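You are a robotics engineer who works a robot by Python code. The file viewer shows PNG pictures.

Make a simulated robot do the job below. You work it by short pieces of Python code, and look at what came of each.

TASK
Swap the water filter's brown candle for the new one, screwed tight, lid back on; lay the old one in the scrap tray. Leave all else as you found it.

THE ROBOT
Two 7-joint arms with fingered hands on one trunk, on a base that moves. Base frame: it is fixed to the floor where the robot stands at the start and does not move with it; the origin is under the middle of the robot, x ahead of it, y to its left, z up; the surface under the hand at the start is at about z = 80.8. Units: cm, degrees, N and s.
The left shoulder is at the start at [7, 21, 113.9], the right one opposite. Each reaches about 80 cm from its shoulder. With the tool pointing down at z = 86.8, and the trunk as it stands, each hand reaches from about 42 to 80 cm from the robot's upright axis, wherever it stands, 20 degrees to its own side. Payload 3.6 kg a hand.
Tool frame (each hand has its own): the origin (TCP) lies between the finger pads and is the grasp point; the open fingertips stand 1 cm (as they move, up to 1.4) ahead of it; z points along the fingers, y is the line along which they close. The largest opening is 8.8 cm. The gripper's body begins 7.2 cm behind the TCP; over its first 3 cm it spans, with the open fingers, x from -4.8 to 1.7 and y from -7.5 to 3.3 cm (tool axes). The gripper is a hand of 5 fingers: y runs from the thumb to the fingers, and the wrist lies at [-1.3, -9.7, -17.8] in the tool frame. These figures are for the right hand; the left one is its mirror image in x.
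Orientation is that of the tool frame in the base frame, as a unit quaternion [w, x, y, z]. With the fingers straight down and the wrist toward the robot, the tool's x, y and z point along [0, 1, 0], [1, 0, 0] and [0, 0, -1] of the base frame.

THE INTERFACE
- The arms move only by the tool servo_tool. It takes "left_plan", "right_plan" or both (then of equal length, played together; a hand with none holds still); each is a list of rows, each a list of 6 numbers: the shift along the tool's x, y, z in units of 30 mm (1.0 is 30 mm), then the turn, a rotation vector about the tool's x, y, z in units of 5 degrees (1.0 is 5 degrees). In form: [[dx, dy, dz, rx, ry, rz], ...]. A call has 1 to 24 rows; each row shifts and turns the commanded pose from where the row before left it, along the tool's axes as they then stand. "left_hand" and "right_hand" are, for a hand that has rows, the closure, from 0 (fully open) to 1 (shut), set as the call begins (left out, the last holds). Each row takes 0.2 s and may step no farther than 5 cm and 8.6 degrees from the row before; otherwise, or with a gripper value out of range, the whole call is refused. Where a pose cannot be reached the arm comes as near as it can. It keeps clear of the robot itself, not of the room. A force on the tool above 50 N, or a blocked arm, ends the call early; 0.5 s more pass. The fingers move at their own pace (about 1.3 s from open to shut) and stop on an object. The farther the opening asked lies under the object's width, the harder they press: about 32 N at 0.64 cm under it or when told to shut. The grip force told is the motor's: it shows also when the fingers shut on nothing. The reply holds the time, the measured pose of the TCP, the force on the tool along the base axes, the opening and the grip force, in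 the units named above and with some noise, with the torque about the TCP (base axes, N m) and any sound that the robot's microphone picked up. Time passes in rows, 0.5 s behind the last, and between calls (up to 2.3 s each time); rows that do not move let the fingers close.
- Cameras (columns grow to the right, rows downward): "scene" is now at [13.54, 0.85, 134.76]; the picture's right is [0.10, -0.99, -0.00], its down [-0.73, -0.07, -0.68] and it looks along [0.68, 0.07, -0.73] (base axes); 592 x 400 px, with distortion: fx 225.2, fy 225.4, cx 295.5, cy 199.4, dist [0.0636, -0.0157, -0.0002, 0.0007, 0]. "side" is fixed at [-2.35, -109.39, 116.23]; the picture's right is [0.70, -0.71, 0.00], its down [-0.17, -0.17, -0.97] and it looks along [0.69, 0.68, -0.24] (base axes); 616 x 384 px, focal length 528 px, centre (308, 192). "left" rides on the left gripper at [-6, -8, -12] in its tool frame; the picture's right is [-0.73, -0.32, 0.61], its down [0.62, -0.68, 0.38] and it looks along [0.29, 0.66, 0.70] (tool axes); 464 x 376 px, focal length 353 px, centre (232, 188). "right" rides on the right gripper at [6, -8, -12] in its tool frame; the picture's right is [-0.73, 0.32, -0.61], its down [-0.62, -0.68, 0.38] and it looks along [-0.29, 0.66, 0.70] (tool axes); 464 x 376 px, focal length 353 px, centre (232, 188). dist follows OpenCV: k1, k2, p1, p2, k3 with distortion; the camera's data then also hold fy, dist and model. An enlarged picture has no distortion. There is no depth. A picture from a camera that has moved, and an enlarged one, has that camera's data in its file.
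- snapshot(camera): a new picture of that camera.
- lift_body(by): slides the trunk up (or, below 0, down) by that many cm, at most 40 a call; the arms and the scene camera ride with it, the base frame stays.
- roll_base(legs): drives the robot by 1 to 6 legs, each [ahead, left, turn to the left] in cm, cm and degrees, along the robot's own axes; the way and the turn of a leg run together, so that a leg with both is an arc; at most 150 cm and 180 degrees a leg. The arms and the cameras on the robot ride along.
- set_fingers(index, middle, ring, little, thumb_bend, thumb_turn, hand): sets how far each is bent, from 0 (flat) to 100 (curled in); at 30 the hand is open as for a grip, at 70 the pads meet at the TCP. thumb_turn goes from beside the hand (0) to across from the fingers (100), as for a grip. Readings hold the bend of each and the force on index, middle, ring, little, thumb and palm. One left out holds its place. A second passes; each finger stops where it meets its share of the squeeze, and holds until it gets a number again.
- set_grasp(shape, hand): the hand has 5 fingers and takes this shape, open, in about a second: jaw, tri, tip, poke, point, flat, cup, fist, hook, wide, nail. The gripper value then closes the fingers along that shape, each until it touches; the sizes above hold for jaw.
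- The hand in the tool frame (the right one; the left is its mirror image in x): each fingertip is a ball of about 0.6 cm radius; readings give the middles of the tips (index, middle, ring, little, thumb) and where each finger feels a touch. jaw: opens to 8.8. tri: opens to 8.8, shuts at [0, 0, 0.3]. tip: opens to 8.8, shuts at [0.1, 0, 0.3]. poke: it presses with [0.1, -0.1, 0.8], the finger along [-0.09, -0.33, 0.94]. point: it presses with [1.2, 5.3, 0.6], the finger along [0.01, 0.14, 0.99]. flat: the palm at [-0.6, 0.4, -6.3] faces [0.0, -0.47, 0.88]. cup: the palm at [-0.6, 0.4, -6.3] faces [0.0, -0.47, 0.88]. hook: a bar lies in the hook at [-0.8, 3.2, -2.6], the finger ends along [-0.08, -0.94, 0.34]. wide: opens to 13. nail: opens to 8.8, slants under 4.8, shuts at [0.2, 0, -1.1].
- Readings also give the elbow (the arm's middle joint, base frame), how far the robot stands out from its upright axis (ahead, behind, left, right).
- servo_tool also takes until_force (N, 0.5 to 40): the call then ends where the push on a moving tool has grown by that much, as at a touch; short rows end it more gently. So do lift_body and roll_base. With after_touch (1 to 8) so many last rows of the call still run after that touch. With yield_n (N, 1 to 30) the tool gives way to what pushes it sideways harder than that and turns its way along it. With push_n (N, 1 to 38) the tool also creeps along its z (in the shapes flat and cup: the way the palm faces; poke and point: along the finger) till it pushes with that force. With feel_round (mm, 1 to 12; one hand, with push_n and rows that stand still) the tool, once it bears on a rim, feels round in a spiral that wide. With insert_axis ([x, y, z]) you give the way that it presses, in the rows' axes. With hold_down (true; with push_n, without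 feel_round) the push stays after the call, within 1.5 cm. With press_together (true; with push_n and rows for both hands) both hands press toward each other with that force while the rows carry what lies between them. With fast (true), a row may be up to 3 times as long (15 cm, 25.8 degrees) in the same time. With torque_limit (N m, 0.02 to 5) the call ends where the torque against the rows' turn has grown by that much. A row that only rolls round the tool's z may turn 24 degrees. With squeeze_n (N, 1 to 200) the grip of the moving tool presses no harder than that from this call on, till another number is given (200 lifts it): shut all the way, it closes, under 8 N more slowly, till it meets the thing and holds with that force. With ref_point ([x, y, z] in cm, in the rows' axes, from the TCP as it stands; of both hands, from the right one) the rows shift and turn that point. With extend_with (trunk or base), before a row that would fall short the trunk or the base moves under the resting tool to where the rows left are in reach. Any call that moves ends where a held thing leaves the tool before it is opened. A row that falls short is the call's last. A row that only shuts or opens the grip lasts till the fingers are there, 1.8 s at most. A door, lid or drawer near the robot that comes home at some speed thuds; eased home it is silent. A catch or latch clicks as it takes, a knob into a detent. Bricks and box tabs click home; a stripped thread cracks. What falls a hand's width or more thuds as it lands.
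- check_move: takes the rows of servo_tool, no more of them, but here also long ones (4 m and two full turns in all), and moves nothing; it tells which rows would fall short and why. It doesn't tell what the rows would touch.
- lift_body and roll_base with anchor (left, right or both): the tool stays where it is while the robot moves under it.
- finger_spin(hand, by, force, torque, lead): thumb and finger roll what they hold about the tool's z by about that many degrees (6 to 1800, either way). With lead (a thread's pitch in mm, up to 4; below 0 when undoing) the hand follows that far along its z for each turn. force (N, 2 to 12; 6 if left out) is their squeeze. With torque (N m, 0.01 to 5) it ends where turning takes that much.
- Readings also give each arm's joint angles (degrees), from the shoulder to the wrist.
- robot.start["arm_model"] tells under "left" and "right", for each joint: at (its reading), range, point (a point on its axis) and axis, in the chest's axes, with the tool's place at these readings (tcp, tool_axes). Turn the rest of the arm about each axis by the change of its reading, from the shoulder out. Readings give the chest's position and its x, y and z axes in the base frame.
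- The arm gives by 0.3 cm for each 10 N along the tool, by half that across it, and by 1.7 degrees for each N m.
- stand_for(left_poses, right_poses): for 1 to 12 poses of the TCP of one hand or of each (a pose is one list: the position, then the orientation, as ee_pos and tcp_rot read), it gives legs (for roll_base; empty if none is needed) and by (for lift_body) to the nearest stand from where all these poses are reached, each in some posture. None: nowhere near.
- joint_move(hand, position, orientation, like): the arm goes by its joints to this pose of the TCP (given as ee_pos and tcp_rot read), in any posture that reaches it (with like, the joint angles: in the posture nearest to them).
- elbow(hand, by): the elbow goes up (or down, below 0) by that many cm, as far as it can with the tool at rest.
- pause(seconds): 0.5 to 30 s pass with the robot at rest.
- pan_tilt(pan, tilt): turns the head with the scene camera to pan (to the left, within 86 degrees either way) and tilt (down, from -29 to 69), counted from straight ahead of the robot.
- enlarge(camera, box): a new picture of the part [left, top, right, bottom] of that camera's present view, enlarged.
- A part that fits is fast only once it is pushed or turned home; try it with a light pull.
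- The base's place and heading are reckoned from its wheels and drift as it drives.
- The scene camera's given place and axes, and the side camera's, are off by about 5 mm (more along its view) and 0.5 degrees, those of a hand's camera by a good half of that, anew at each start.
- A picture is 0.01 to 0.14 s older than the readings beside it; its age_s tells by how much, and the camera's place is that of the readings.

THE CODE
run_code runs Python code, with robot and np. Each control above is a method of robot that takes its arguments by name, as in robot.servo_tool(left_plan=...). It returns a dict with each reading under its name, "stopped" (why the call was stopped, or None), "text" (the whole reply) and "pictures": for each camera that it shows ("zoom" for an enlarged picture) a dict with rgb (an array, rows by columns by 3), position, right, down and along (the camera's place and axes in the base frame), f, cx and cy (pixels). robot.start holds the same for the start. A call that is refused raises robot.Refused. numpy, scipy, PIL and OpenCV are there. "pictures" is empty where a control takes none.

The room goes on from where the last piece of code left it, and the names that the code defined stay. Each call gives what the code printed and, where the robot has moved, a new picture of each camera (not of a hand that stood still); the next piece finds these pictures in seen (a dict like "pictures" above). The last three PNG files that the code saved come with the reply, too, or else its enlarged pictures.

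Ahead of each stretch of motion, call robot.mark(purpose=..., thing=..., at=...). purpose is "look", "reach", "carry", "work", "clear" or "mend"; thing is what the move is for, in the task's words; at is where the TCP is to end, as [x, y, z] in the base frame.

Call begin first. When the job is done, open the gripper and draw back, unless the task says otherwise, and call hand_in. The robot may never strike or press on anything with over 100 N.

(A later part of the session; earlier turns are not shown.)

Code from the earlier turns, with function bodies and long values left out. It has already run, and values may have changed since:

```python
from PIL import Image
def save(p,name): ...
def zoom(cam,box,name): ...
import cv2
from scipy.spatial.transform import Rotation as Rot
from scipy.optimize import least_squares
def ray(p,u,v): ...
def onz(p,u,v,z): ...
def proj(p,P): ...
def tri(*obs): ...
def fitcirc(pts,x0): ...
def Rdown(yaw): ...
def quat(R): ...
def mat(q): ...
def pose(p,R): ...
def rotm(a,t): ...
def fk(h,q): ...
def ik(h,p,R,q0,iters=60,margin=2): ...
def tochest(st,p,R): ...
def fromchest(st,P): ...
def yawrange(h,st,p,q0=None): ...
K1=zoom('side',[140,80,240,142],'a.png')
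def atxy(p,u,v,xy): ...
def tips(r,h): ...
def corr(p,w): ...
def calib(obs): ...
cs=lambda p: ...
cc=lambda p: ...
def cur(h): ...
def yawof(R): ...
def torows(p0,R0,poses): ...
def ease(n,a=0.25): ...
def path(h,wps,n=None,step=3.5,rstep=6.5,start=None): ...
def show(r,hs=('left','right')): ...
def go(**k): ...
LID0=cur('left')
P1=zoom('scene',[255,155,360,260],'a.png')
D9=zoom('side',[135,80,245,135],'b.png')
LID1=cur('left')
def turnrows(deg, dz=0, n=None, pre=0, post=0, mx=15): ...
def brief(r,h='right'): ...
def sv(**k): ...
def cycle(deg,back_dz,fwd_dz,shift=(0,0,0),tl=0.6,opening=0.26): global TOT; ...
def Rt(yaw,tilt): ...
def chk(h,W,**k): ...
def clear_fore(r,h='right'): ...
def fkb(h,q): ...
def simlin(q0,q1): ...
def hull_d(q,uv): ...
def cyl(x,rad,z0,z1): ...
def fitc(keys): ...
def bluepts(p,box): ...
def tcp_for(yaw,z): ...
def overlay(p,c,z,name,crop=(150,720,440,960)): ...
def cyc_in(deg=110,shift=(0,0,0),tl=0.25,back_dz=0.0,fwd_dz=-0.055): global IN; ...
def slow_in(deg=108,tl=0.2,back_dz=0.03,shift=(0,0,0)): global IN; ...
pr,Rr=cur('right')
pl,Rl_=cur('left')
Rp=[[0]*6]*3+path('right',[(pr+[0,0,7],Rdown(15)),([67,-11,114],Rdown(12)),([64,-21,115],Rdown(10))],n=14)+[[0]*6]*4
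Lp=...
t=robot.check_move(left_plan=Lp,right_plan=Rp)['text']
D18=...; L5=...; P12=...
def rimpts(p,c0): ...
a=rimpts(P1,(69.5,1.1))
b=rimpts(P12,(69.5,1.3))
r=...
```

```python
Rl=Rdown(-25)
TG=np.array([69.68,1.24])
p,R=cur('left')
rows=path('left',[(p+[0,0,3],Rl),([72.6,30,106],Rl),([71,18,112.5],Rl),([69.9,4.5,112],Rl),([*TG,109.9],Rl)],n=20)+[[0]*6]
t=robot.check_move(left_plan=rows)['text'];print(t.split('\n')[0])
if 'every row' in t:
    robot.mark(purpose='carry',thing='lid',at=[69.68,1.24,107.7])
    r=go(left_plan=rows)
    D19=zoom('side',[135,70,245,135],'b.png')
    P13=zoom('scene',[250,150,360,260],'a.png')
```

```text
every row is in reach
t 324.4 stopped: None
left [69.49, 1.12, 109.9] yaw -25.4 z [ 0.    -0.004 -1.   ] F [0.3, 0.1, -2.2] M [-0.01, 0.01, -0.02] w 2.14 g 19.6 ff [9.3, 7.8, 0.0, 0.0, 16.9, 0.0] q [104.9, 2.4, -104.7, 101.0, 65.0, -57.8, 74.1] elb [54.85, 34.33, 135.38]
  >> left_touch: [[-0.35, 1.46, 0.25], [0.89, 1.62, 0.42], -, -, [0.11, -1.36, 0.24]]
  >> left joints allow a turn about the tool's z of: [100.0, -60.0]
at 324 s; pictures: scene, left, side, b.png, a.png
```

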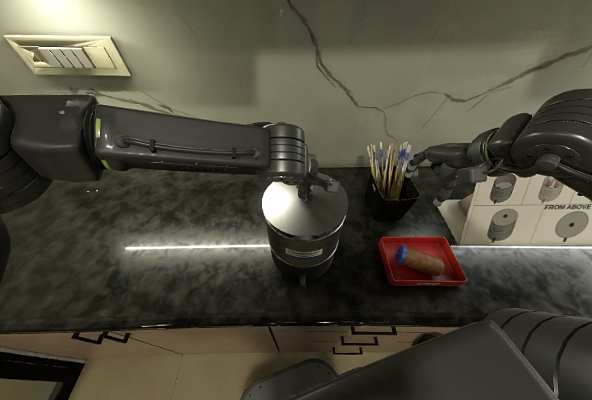

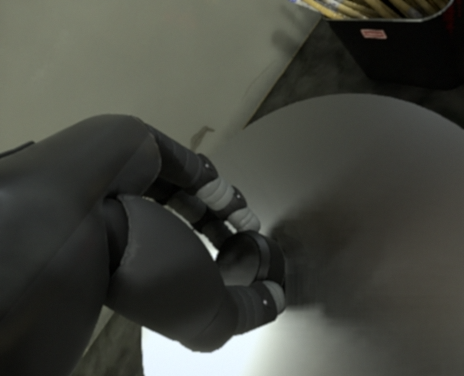

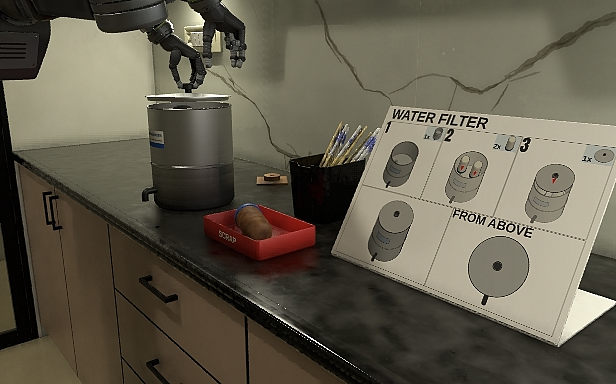

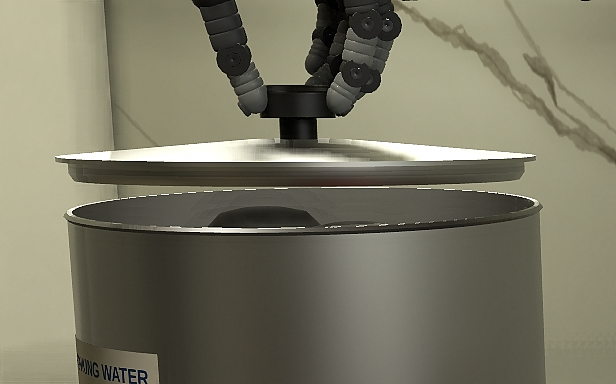

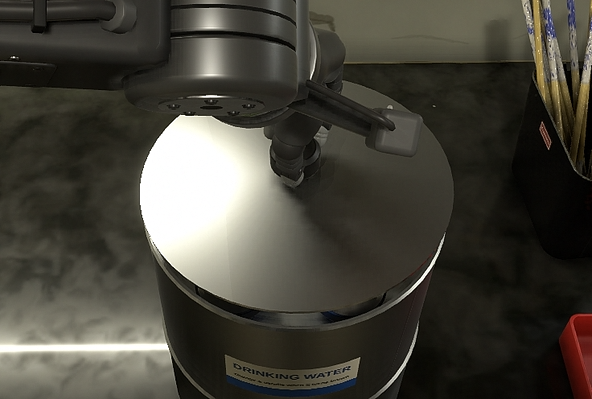

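```python
def circ(x,rad):
    a=np.array([x[3],x[4],1.]);a/=np.linalg.norm(a);e1=np.cross([0,1,0],a);e1/=np.linalg.norm(e1);e2=np.cross(a,e1)
    t=np.linspace(0,2*np.pi,3000); return rad*(np.outer(np.cos(t),e1)+np.outer(np.sin(t),e2))+x[:3]
def fitl(obs,x0,rad=None):
    def res(x):
        C=circ(x,x[5] if rad is None else rad);out=[]
        for p,l in obs:
            q=proj(p,C);s=((x[:3]-p['position'])@p['along'])/p['f']
            out+=[hull_d(q,uv)*s for uv in l]
        return out
    s=least_squares(res,x0); return s.x.round(3),np.abs(s.fun).max().round(2)
def near_only(p,l): return (p,l)
lid=fitl([(cc(P13),[(139.5,195),(150,152),(170,124),(152,243),(190,281),(240,304),(295,312),(350,304),(400,282),(440,245),(454,198),(444,153)]),(cs(D19),[(54,158),(537,157),(300,162),(150,161),(450,161)])],[69.5,1.2,107.3,0,0,10.15]);print('lid',lid)
rim=fitl([(cc(P12),[(128,203),(146,141),(200,95),(285,75),(375,96),(425,138),(448,205),(426,273),(378,309),(288,325),(208,308),(152,263)]),(cs(D18),[(64,187),(542,179),(300,159),(300,203),(150,202),(450,195)])],[69.5,1.2,105,0,0,10.15]);print('rim',rim)
im=np.ascontiguousarray(P13['rgb']).astype('uint8')
for q in proj(cc(P13),circ(lid[0],lid[0][5])[::30]): cv2.circle(im,(int(round(q[0])),int(round(q[1]))),1,(255,0,0),-1)
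im2=np.ascontiguousarray(D19['rgb']).astype('uint8')
for q in proj(cs(D19),circ(lid[0],lid[0][5])[::30]): cv2.circle(im2,(int(round(q[0])),int(round(q[1]))),1,(255,0,0),-1)
Image.fromarray(im).save('a.png');Image.fromarray(im2).save('b.png')
```

```text
lid (array([6.95200e+01, 1.48700e+00, 1.07132e+02, 4.20000e-02, 4.00000e-02,
       1.02330e+01]), np.float64(0.11))
rim (array([ 6.95230e+01,  1.32700e+00,  1.05046e+02,  7.00000e-03,
       -9.00000e-03,  1.02560e+01]), np.float64(0.13))
at 324 s; pictures: a.png, b.png
```

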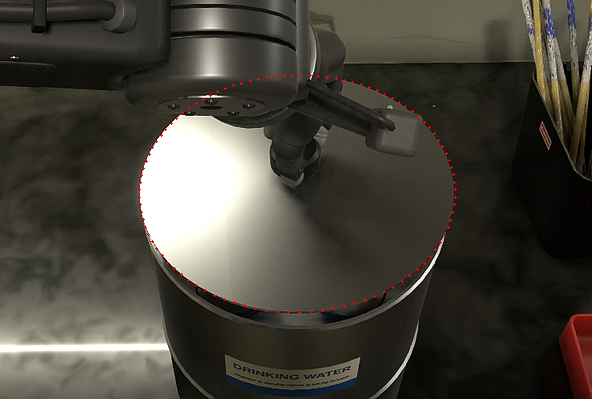

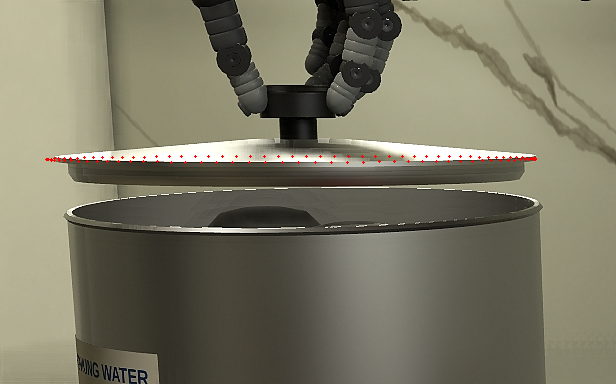

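```python
p,R=cur('left')
Q=Rot.from_rotvec([0.042,-0.036,0]).as_matrix()
c=np.array([69.52,1.49,107.1])
p2=c+Q@(p-c)+[0.08,-0.18,0]; R2=Q@R
print(p2)
poses=[((p+p2)/2+[0,0,-0.15],Rot.from_rotvec([0.021,-0.018,0]).as_matrix()@R)]+[(p2+[0,0,-z],R2) for z in (0.4,0.8,1.2,1.5,1.8,2.0,2.2,2.4,2.6,2.8)]
robot.mark(purpose='carry',thing='lid',at=[69.5,1.0,107.7])
r=go(left_plan=torows(p,R,poses),until_force=5)
D20=zoom('side',[135,70,245,135],'b.png')
P14=zoom('scene',[250,150,360,260],'a.png')
```

```text
[ 69.46955048   0.8228089  109.87910557]
t 326.6 stopped: stopped in row 8 (left hand): the force on the tool changed by as much as was asked; the commanded pose now lies on the row's line, as far along as the tool got
left [69.5, 0.99, 108.42] yaw -25.4 z [ 0.037  0.042 -0.998] F [1.6, -1.0, -0.3] M [0.05, 0.09, 0.04] w 2.21 g 19.8 ff [10.8, 8.0, 0.0, 0.0, 16.3, 0.0] q [104.8, 0.1, -107.1, 101.0, 61.6, -59.0, 76.7] elb [55.4, 33.13, 135.2]
  >> left_touch: [[-0.22, 1.4, 0.29], [0.89, 1.69, 0.36], -, -, [0.11, -1.35, 0.3]]
  >> left joints allow a turn about the tool's z of: [110.0, -50.0]
  >> stopped in row 8 (left hand): the force on the tool changed by as much as was asked; the commanded pose now lies on the row's line, as far along as the tool got
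at 327 s; pictures: scene, left, side, b.png, a.png
```

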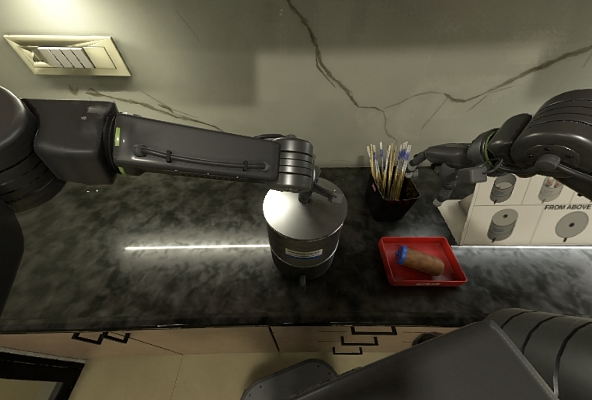

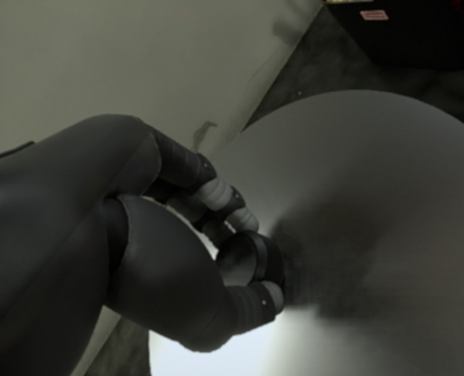

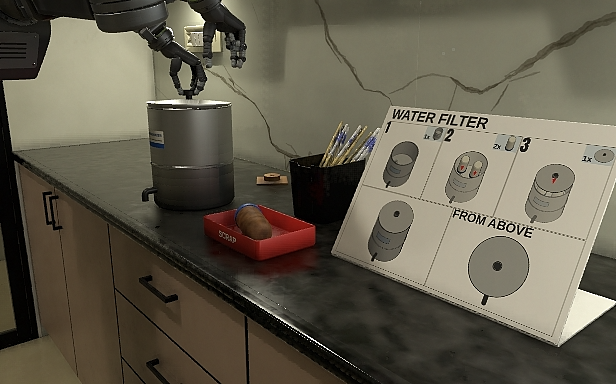

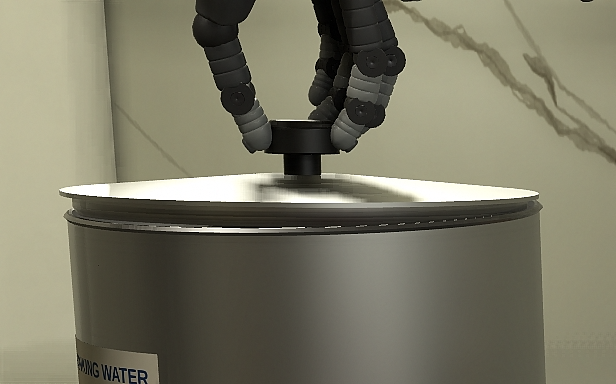

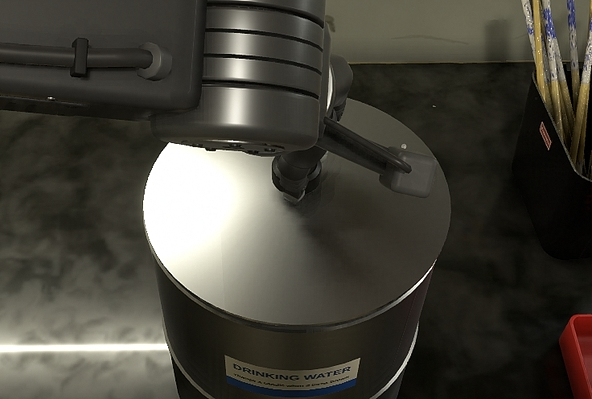

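```python
p,R=cur('left')
d=np.array([0.22,-0.1,0])
poses=[(p+d,R)]+[(p+d+[0,0,-z],R) for z in (0.2,0.4,0.55,0.7,0.85,1.0,1.15,1.3)]
r=go(left_plan=torows(p,R,poses),until_force=7)
D20=zoom('side',[135,70,245,135],'b.png')
P14=zoom('scene',[250,150,360,260],'a.png')
```

```text
t 328.1 stopped: stopped in row 5 (left hand): the force on the tool changed by as much as was asked; the commanded pose now lies on the row's line, as far along as the tool got
left [69.58, 0.96, 108.37] yaw -25.3 z [ 0.037  0.042 -0.998] F [0.2, 2.1, 0.9] M [0.04, 0.09, 0.05] w 2.24 g 20.0 ff [10.2, 8.0, 0.1, 0.0, 18.4, 0.0] q [104.4, -0.2, -106.9, 100.4, 61.7, -59.1, 76.3] elb [55.26, 33.02, 135.01]
  >> left_touch: [[-0.28, 1.47, 0.24], [0.83, 1.59, 0.3], -, -, [0.15, -1.38, 0.2]]
  >> left joints allow a turn about the tool's z of: [110.0, -50.0]
  >> stopped in row 5 (left hand): the force on the tool changed by as much as was asked; the commanded pose now lies on the row's line, as far along as the tool got
at 328 s; pictures: scene, side, b.png, a.png
```

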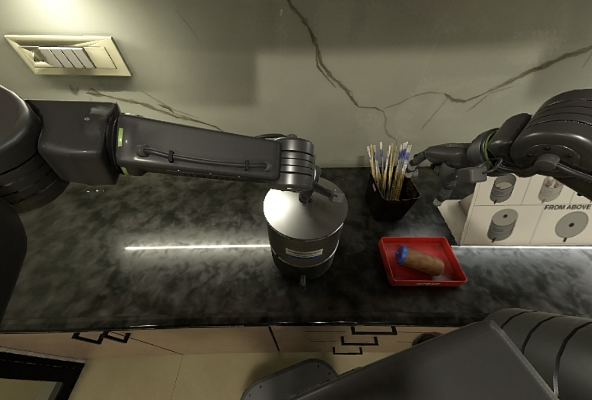

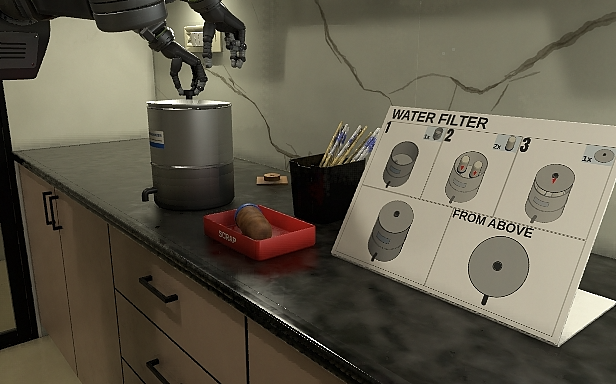

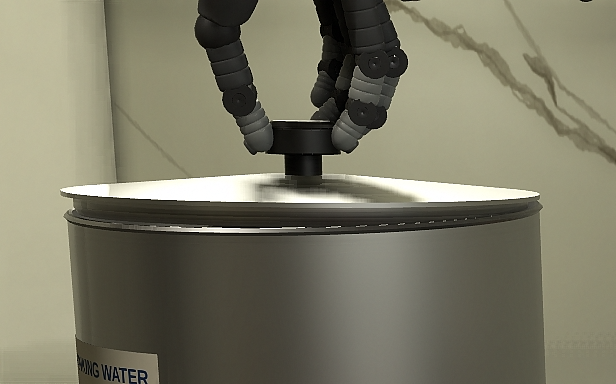

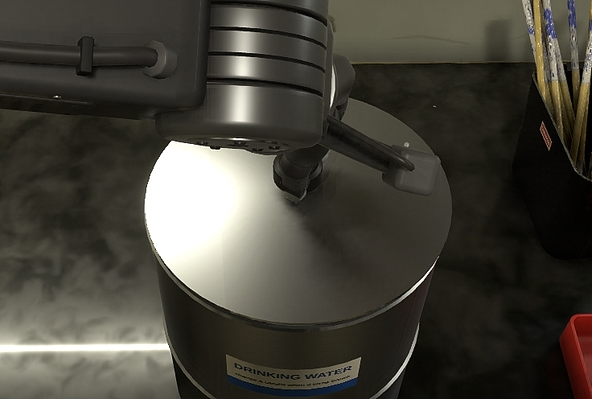

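```python
G1=zoom('side',[143,92,183,117],'a.png')
G2=zoom('side',[198,92,238,117],'b.png')
G3=zoom('scene',[258,205,318,245],'c.png')
r=robot.pause(seconds=0.5) if False else None
```

```text
at 328 s; pictures: a.png, b.png, c.png
```

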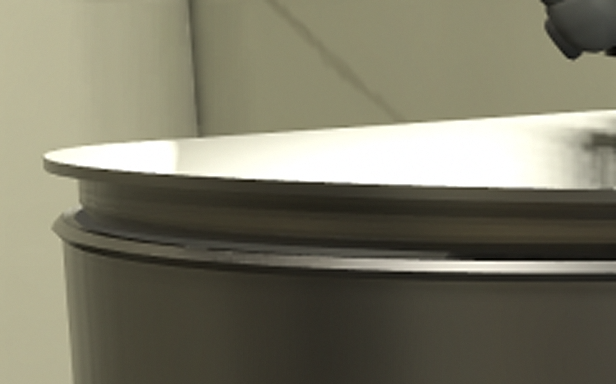

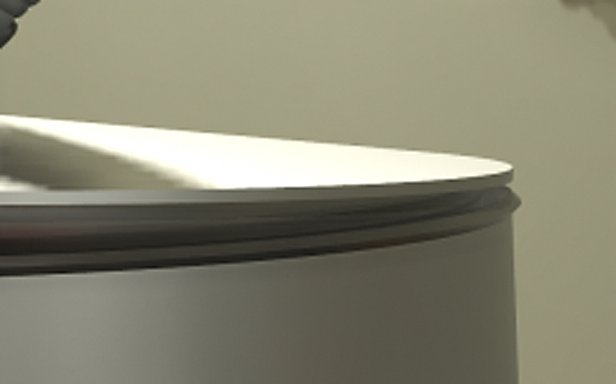

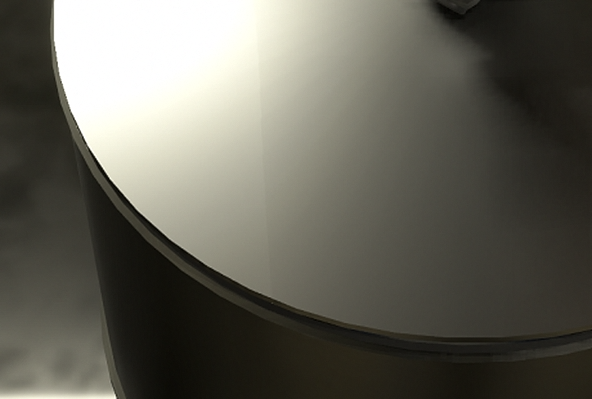

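```python
p,R=cur('left')
robot.mark(purpose='mend',thing='lid',at=[69.85,1.05,107.7])
d=np.array([0.3,0.08,0])
poses=[(p+d*0.4+[0,0,0.2],R),(p+d+[0,0,0.2],R),(p+d+[0,0,0.15],R)]+[(p+d+[0,0,-z],R) for z in (0.05,0.25,0.4,0.55,0.7,0.85,1.0,1.15,1.3)]
r=go(left_plan=torows(p,R,poses),until_force=8)
D20=zoom('side',[135,70,245,135],'b.png')
P14=zoom('scene',[250,150,360,260],'a.png')
```

```text
t 330.7 stopped: stopped in row 11 (left hand): the force on the tool changed by as much as was asked; the commanded pose now lies on the row's line, as far along as the tool got
left [69.86, 0.95, 107.81] yaw -25.3 z [ 0.04   0.042 -0.998] F [-1.9, 2.3, 1.0] M [0.01, 0.07, -0.01] w 2.15 g 19.7 ff [8.5, 7.3, 0.0, 0.0, 18.7, 0.1] q [103.5, -0.4, -107.2, 99.5, 60.9, -58.8, 75.9] elb [55.27, 33.08, 134.25]
  >> left_touch: [[-0.4, 1.23, 0.28], [0.89, 1.42, 0.3], -, -, [0.05, -1.52, 0.17]]
  >> left joints allow a turn about the tool's z of: [110.0, -50.0]
  >> stopped in row 11 (left hand): the force on the tool changed by as much as was asked; the commanded pose now lies on the row's line, as far along as the tool got
at 331 s; pictures: scene, left, side, b.png, a.png
```

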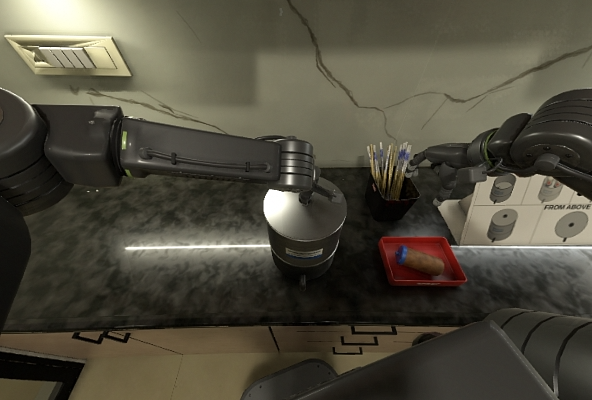

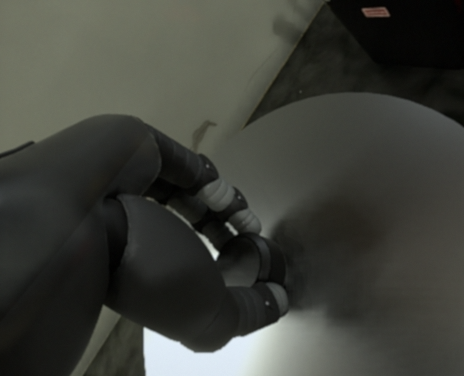

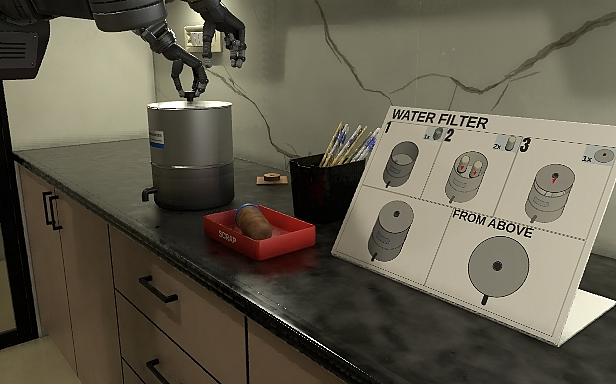

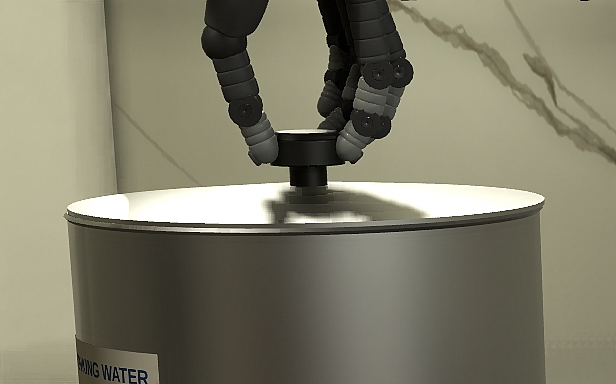

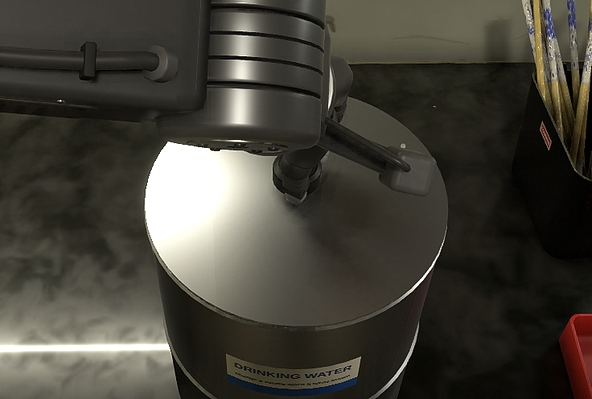

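```python
robot.mark(purpose='work',thing='lid',at=[69.8,1.0,107.7])
r=go(left_plan=[[0]*6]*5,push_n=10)
p,R=cur('left')
rows=[[0]*6]*3+path('left',[(p+[0,0,5],R),([67,10,116],Rdown(-18)),([62,24,117],Rdown(-5))],n=12)
t=robot.check_move(left_plan=rows)['text'];print(t.split('\n')[0])
if 'every row' in t and r['stopped'] is None:
    robot.mark(purpose='clear',thing='lid',at=[62,24,117])
    r=go(left_plan=rows,left_hand=0.0)
    K2=zoom('side',[140,80,240,142],'a.png')
    S10=zoom('scene',[245,135,375,255],'b.png')
    T3=zoom('scene',[240,130,540,320],'c.png')
    Image.fromarray(np.vstack([K1['rgb'],K2['rgb']]).astype('uint8')).save('a.png')
```

```text
t 332.0 stopped: None
left [69.89, 0.91, 107.69] yaw -25.4 z [ 0.039  0.039 -0.998] F [-2.1, 0.3, 7.1] M [0.02, 0.05, 0.07] w 2.15 g 19.6 ff [9.2, 8.0, 0.0, 0.0, 18.9, 0.0] q [103.3, -0.2, -107.2, 99.6, 60.6, -58.7, 76.0] elb [55.27, 33.08, 134.25]
  >> left_mean force: [-1.59, 1.05, 5.11]
  >> left_touch: [[-0.39, 1.36, 0.24], [0.83, 1.5, 0.26], -, -, [0.03, -1.48, 0.2]]
  >> right_mean force: [0.02, 0.02, -0.09]
  >> left joints allow a turn about the tool's z of: [110.0, -50.0]
every row is in reach
t 341.9 stopped: None
left [61.95, 23.9, 116.53] yaw -4.9 z [-0.001  0.001 -1.   ] F [-0.8, 0.7, -0.5] M [0.0, -0.02, 0.02] w 8.22 g 0.2 ff [0.1, 0.0, 0.0, 0.1, 0.0, 0.0] q [121.5, 43.8, -108.1, 135.9, 71.5, -68.0, 81.6] elb [41.9, 53.24, 139.9]
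  >> left joints allow a turn about the tool's z of: [140.0, -120.0]
at 342 s; pictures: scene, left, side, b.png, c.png, a.png
```

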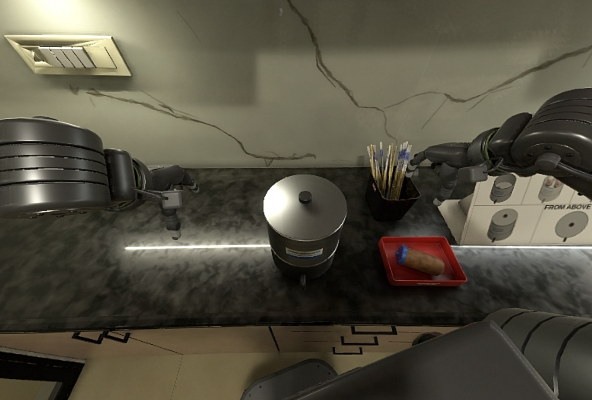

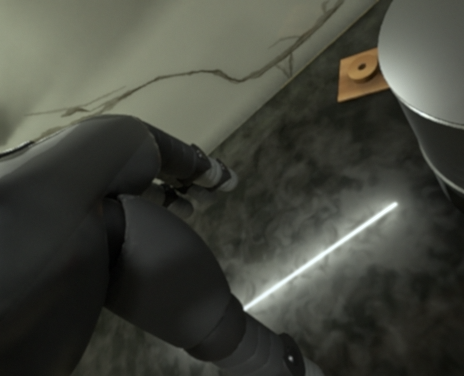

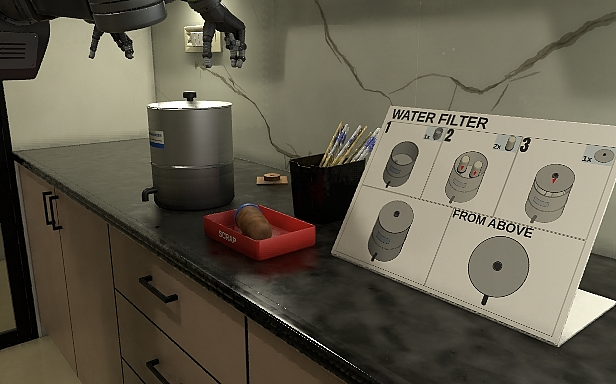

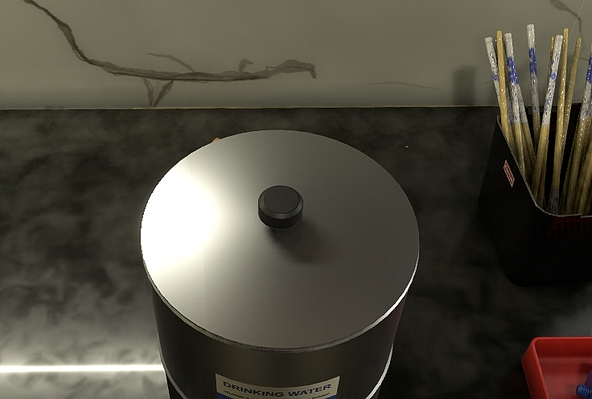

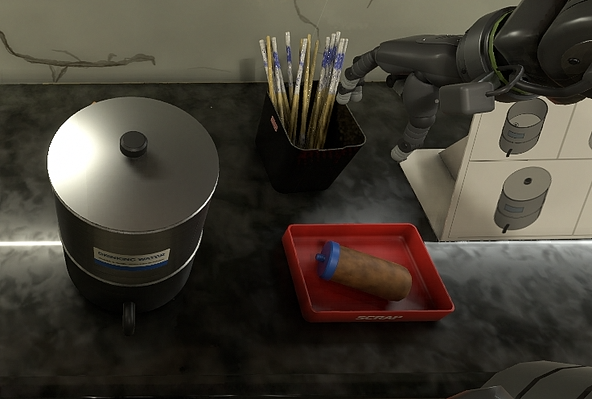

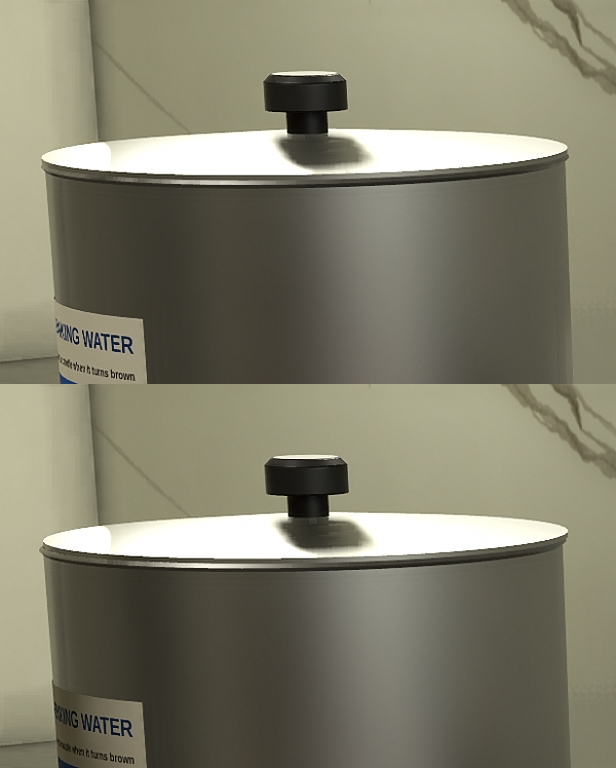

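Request:
hand_in()

```text
Handed in.
```

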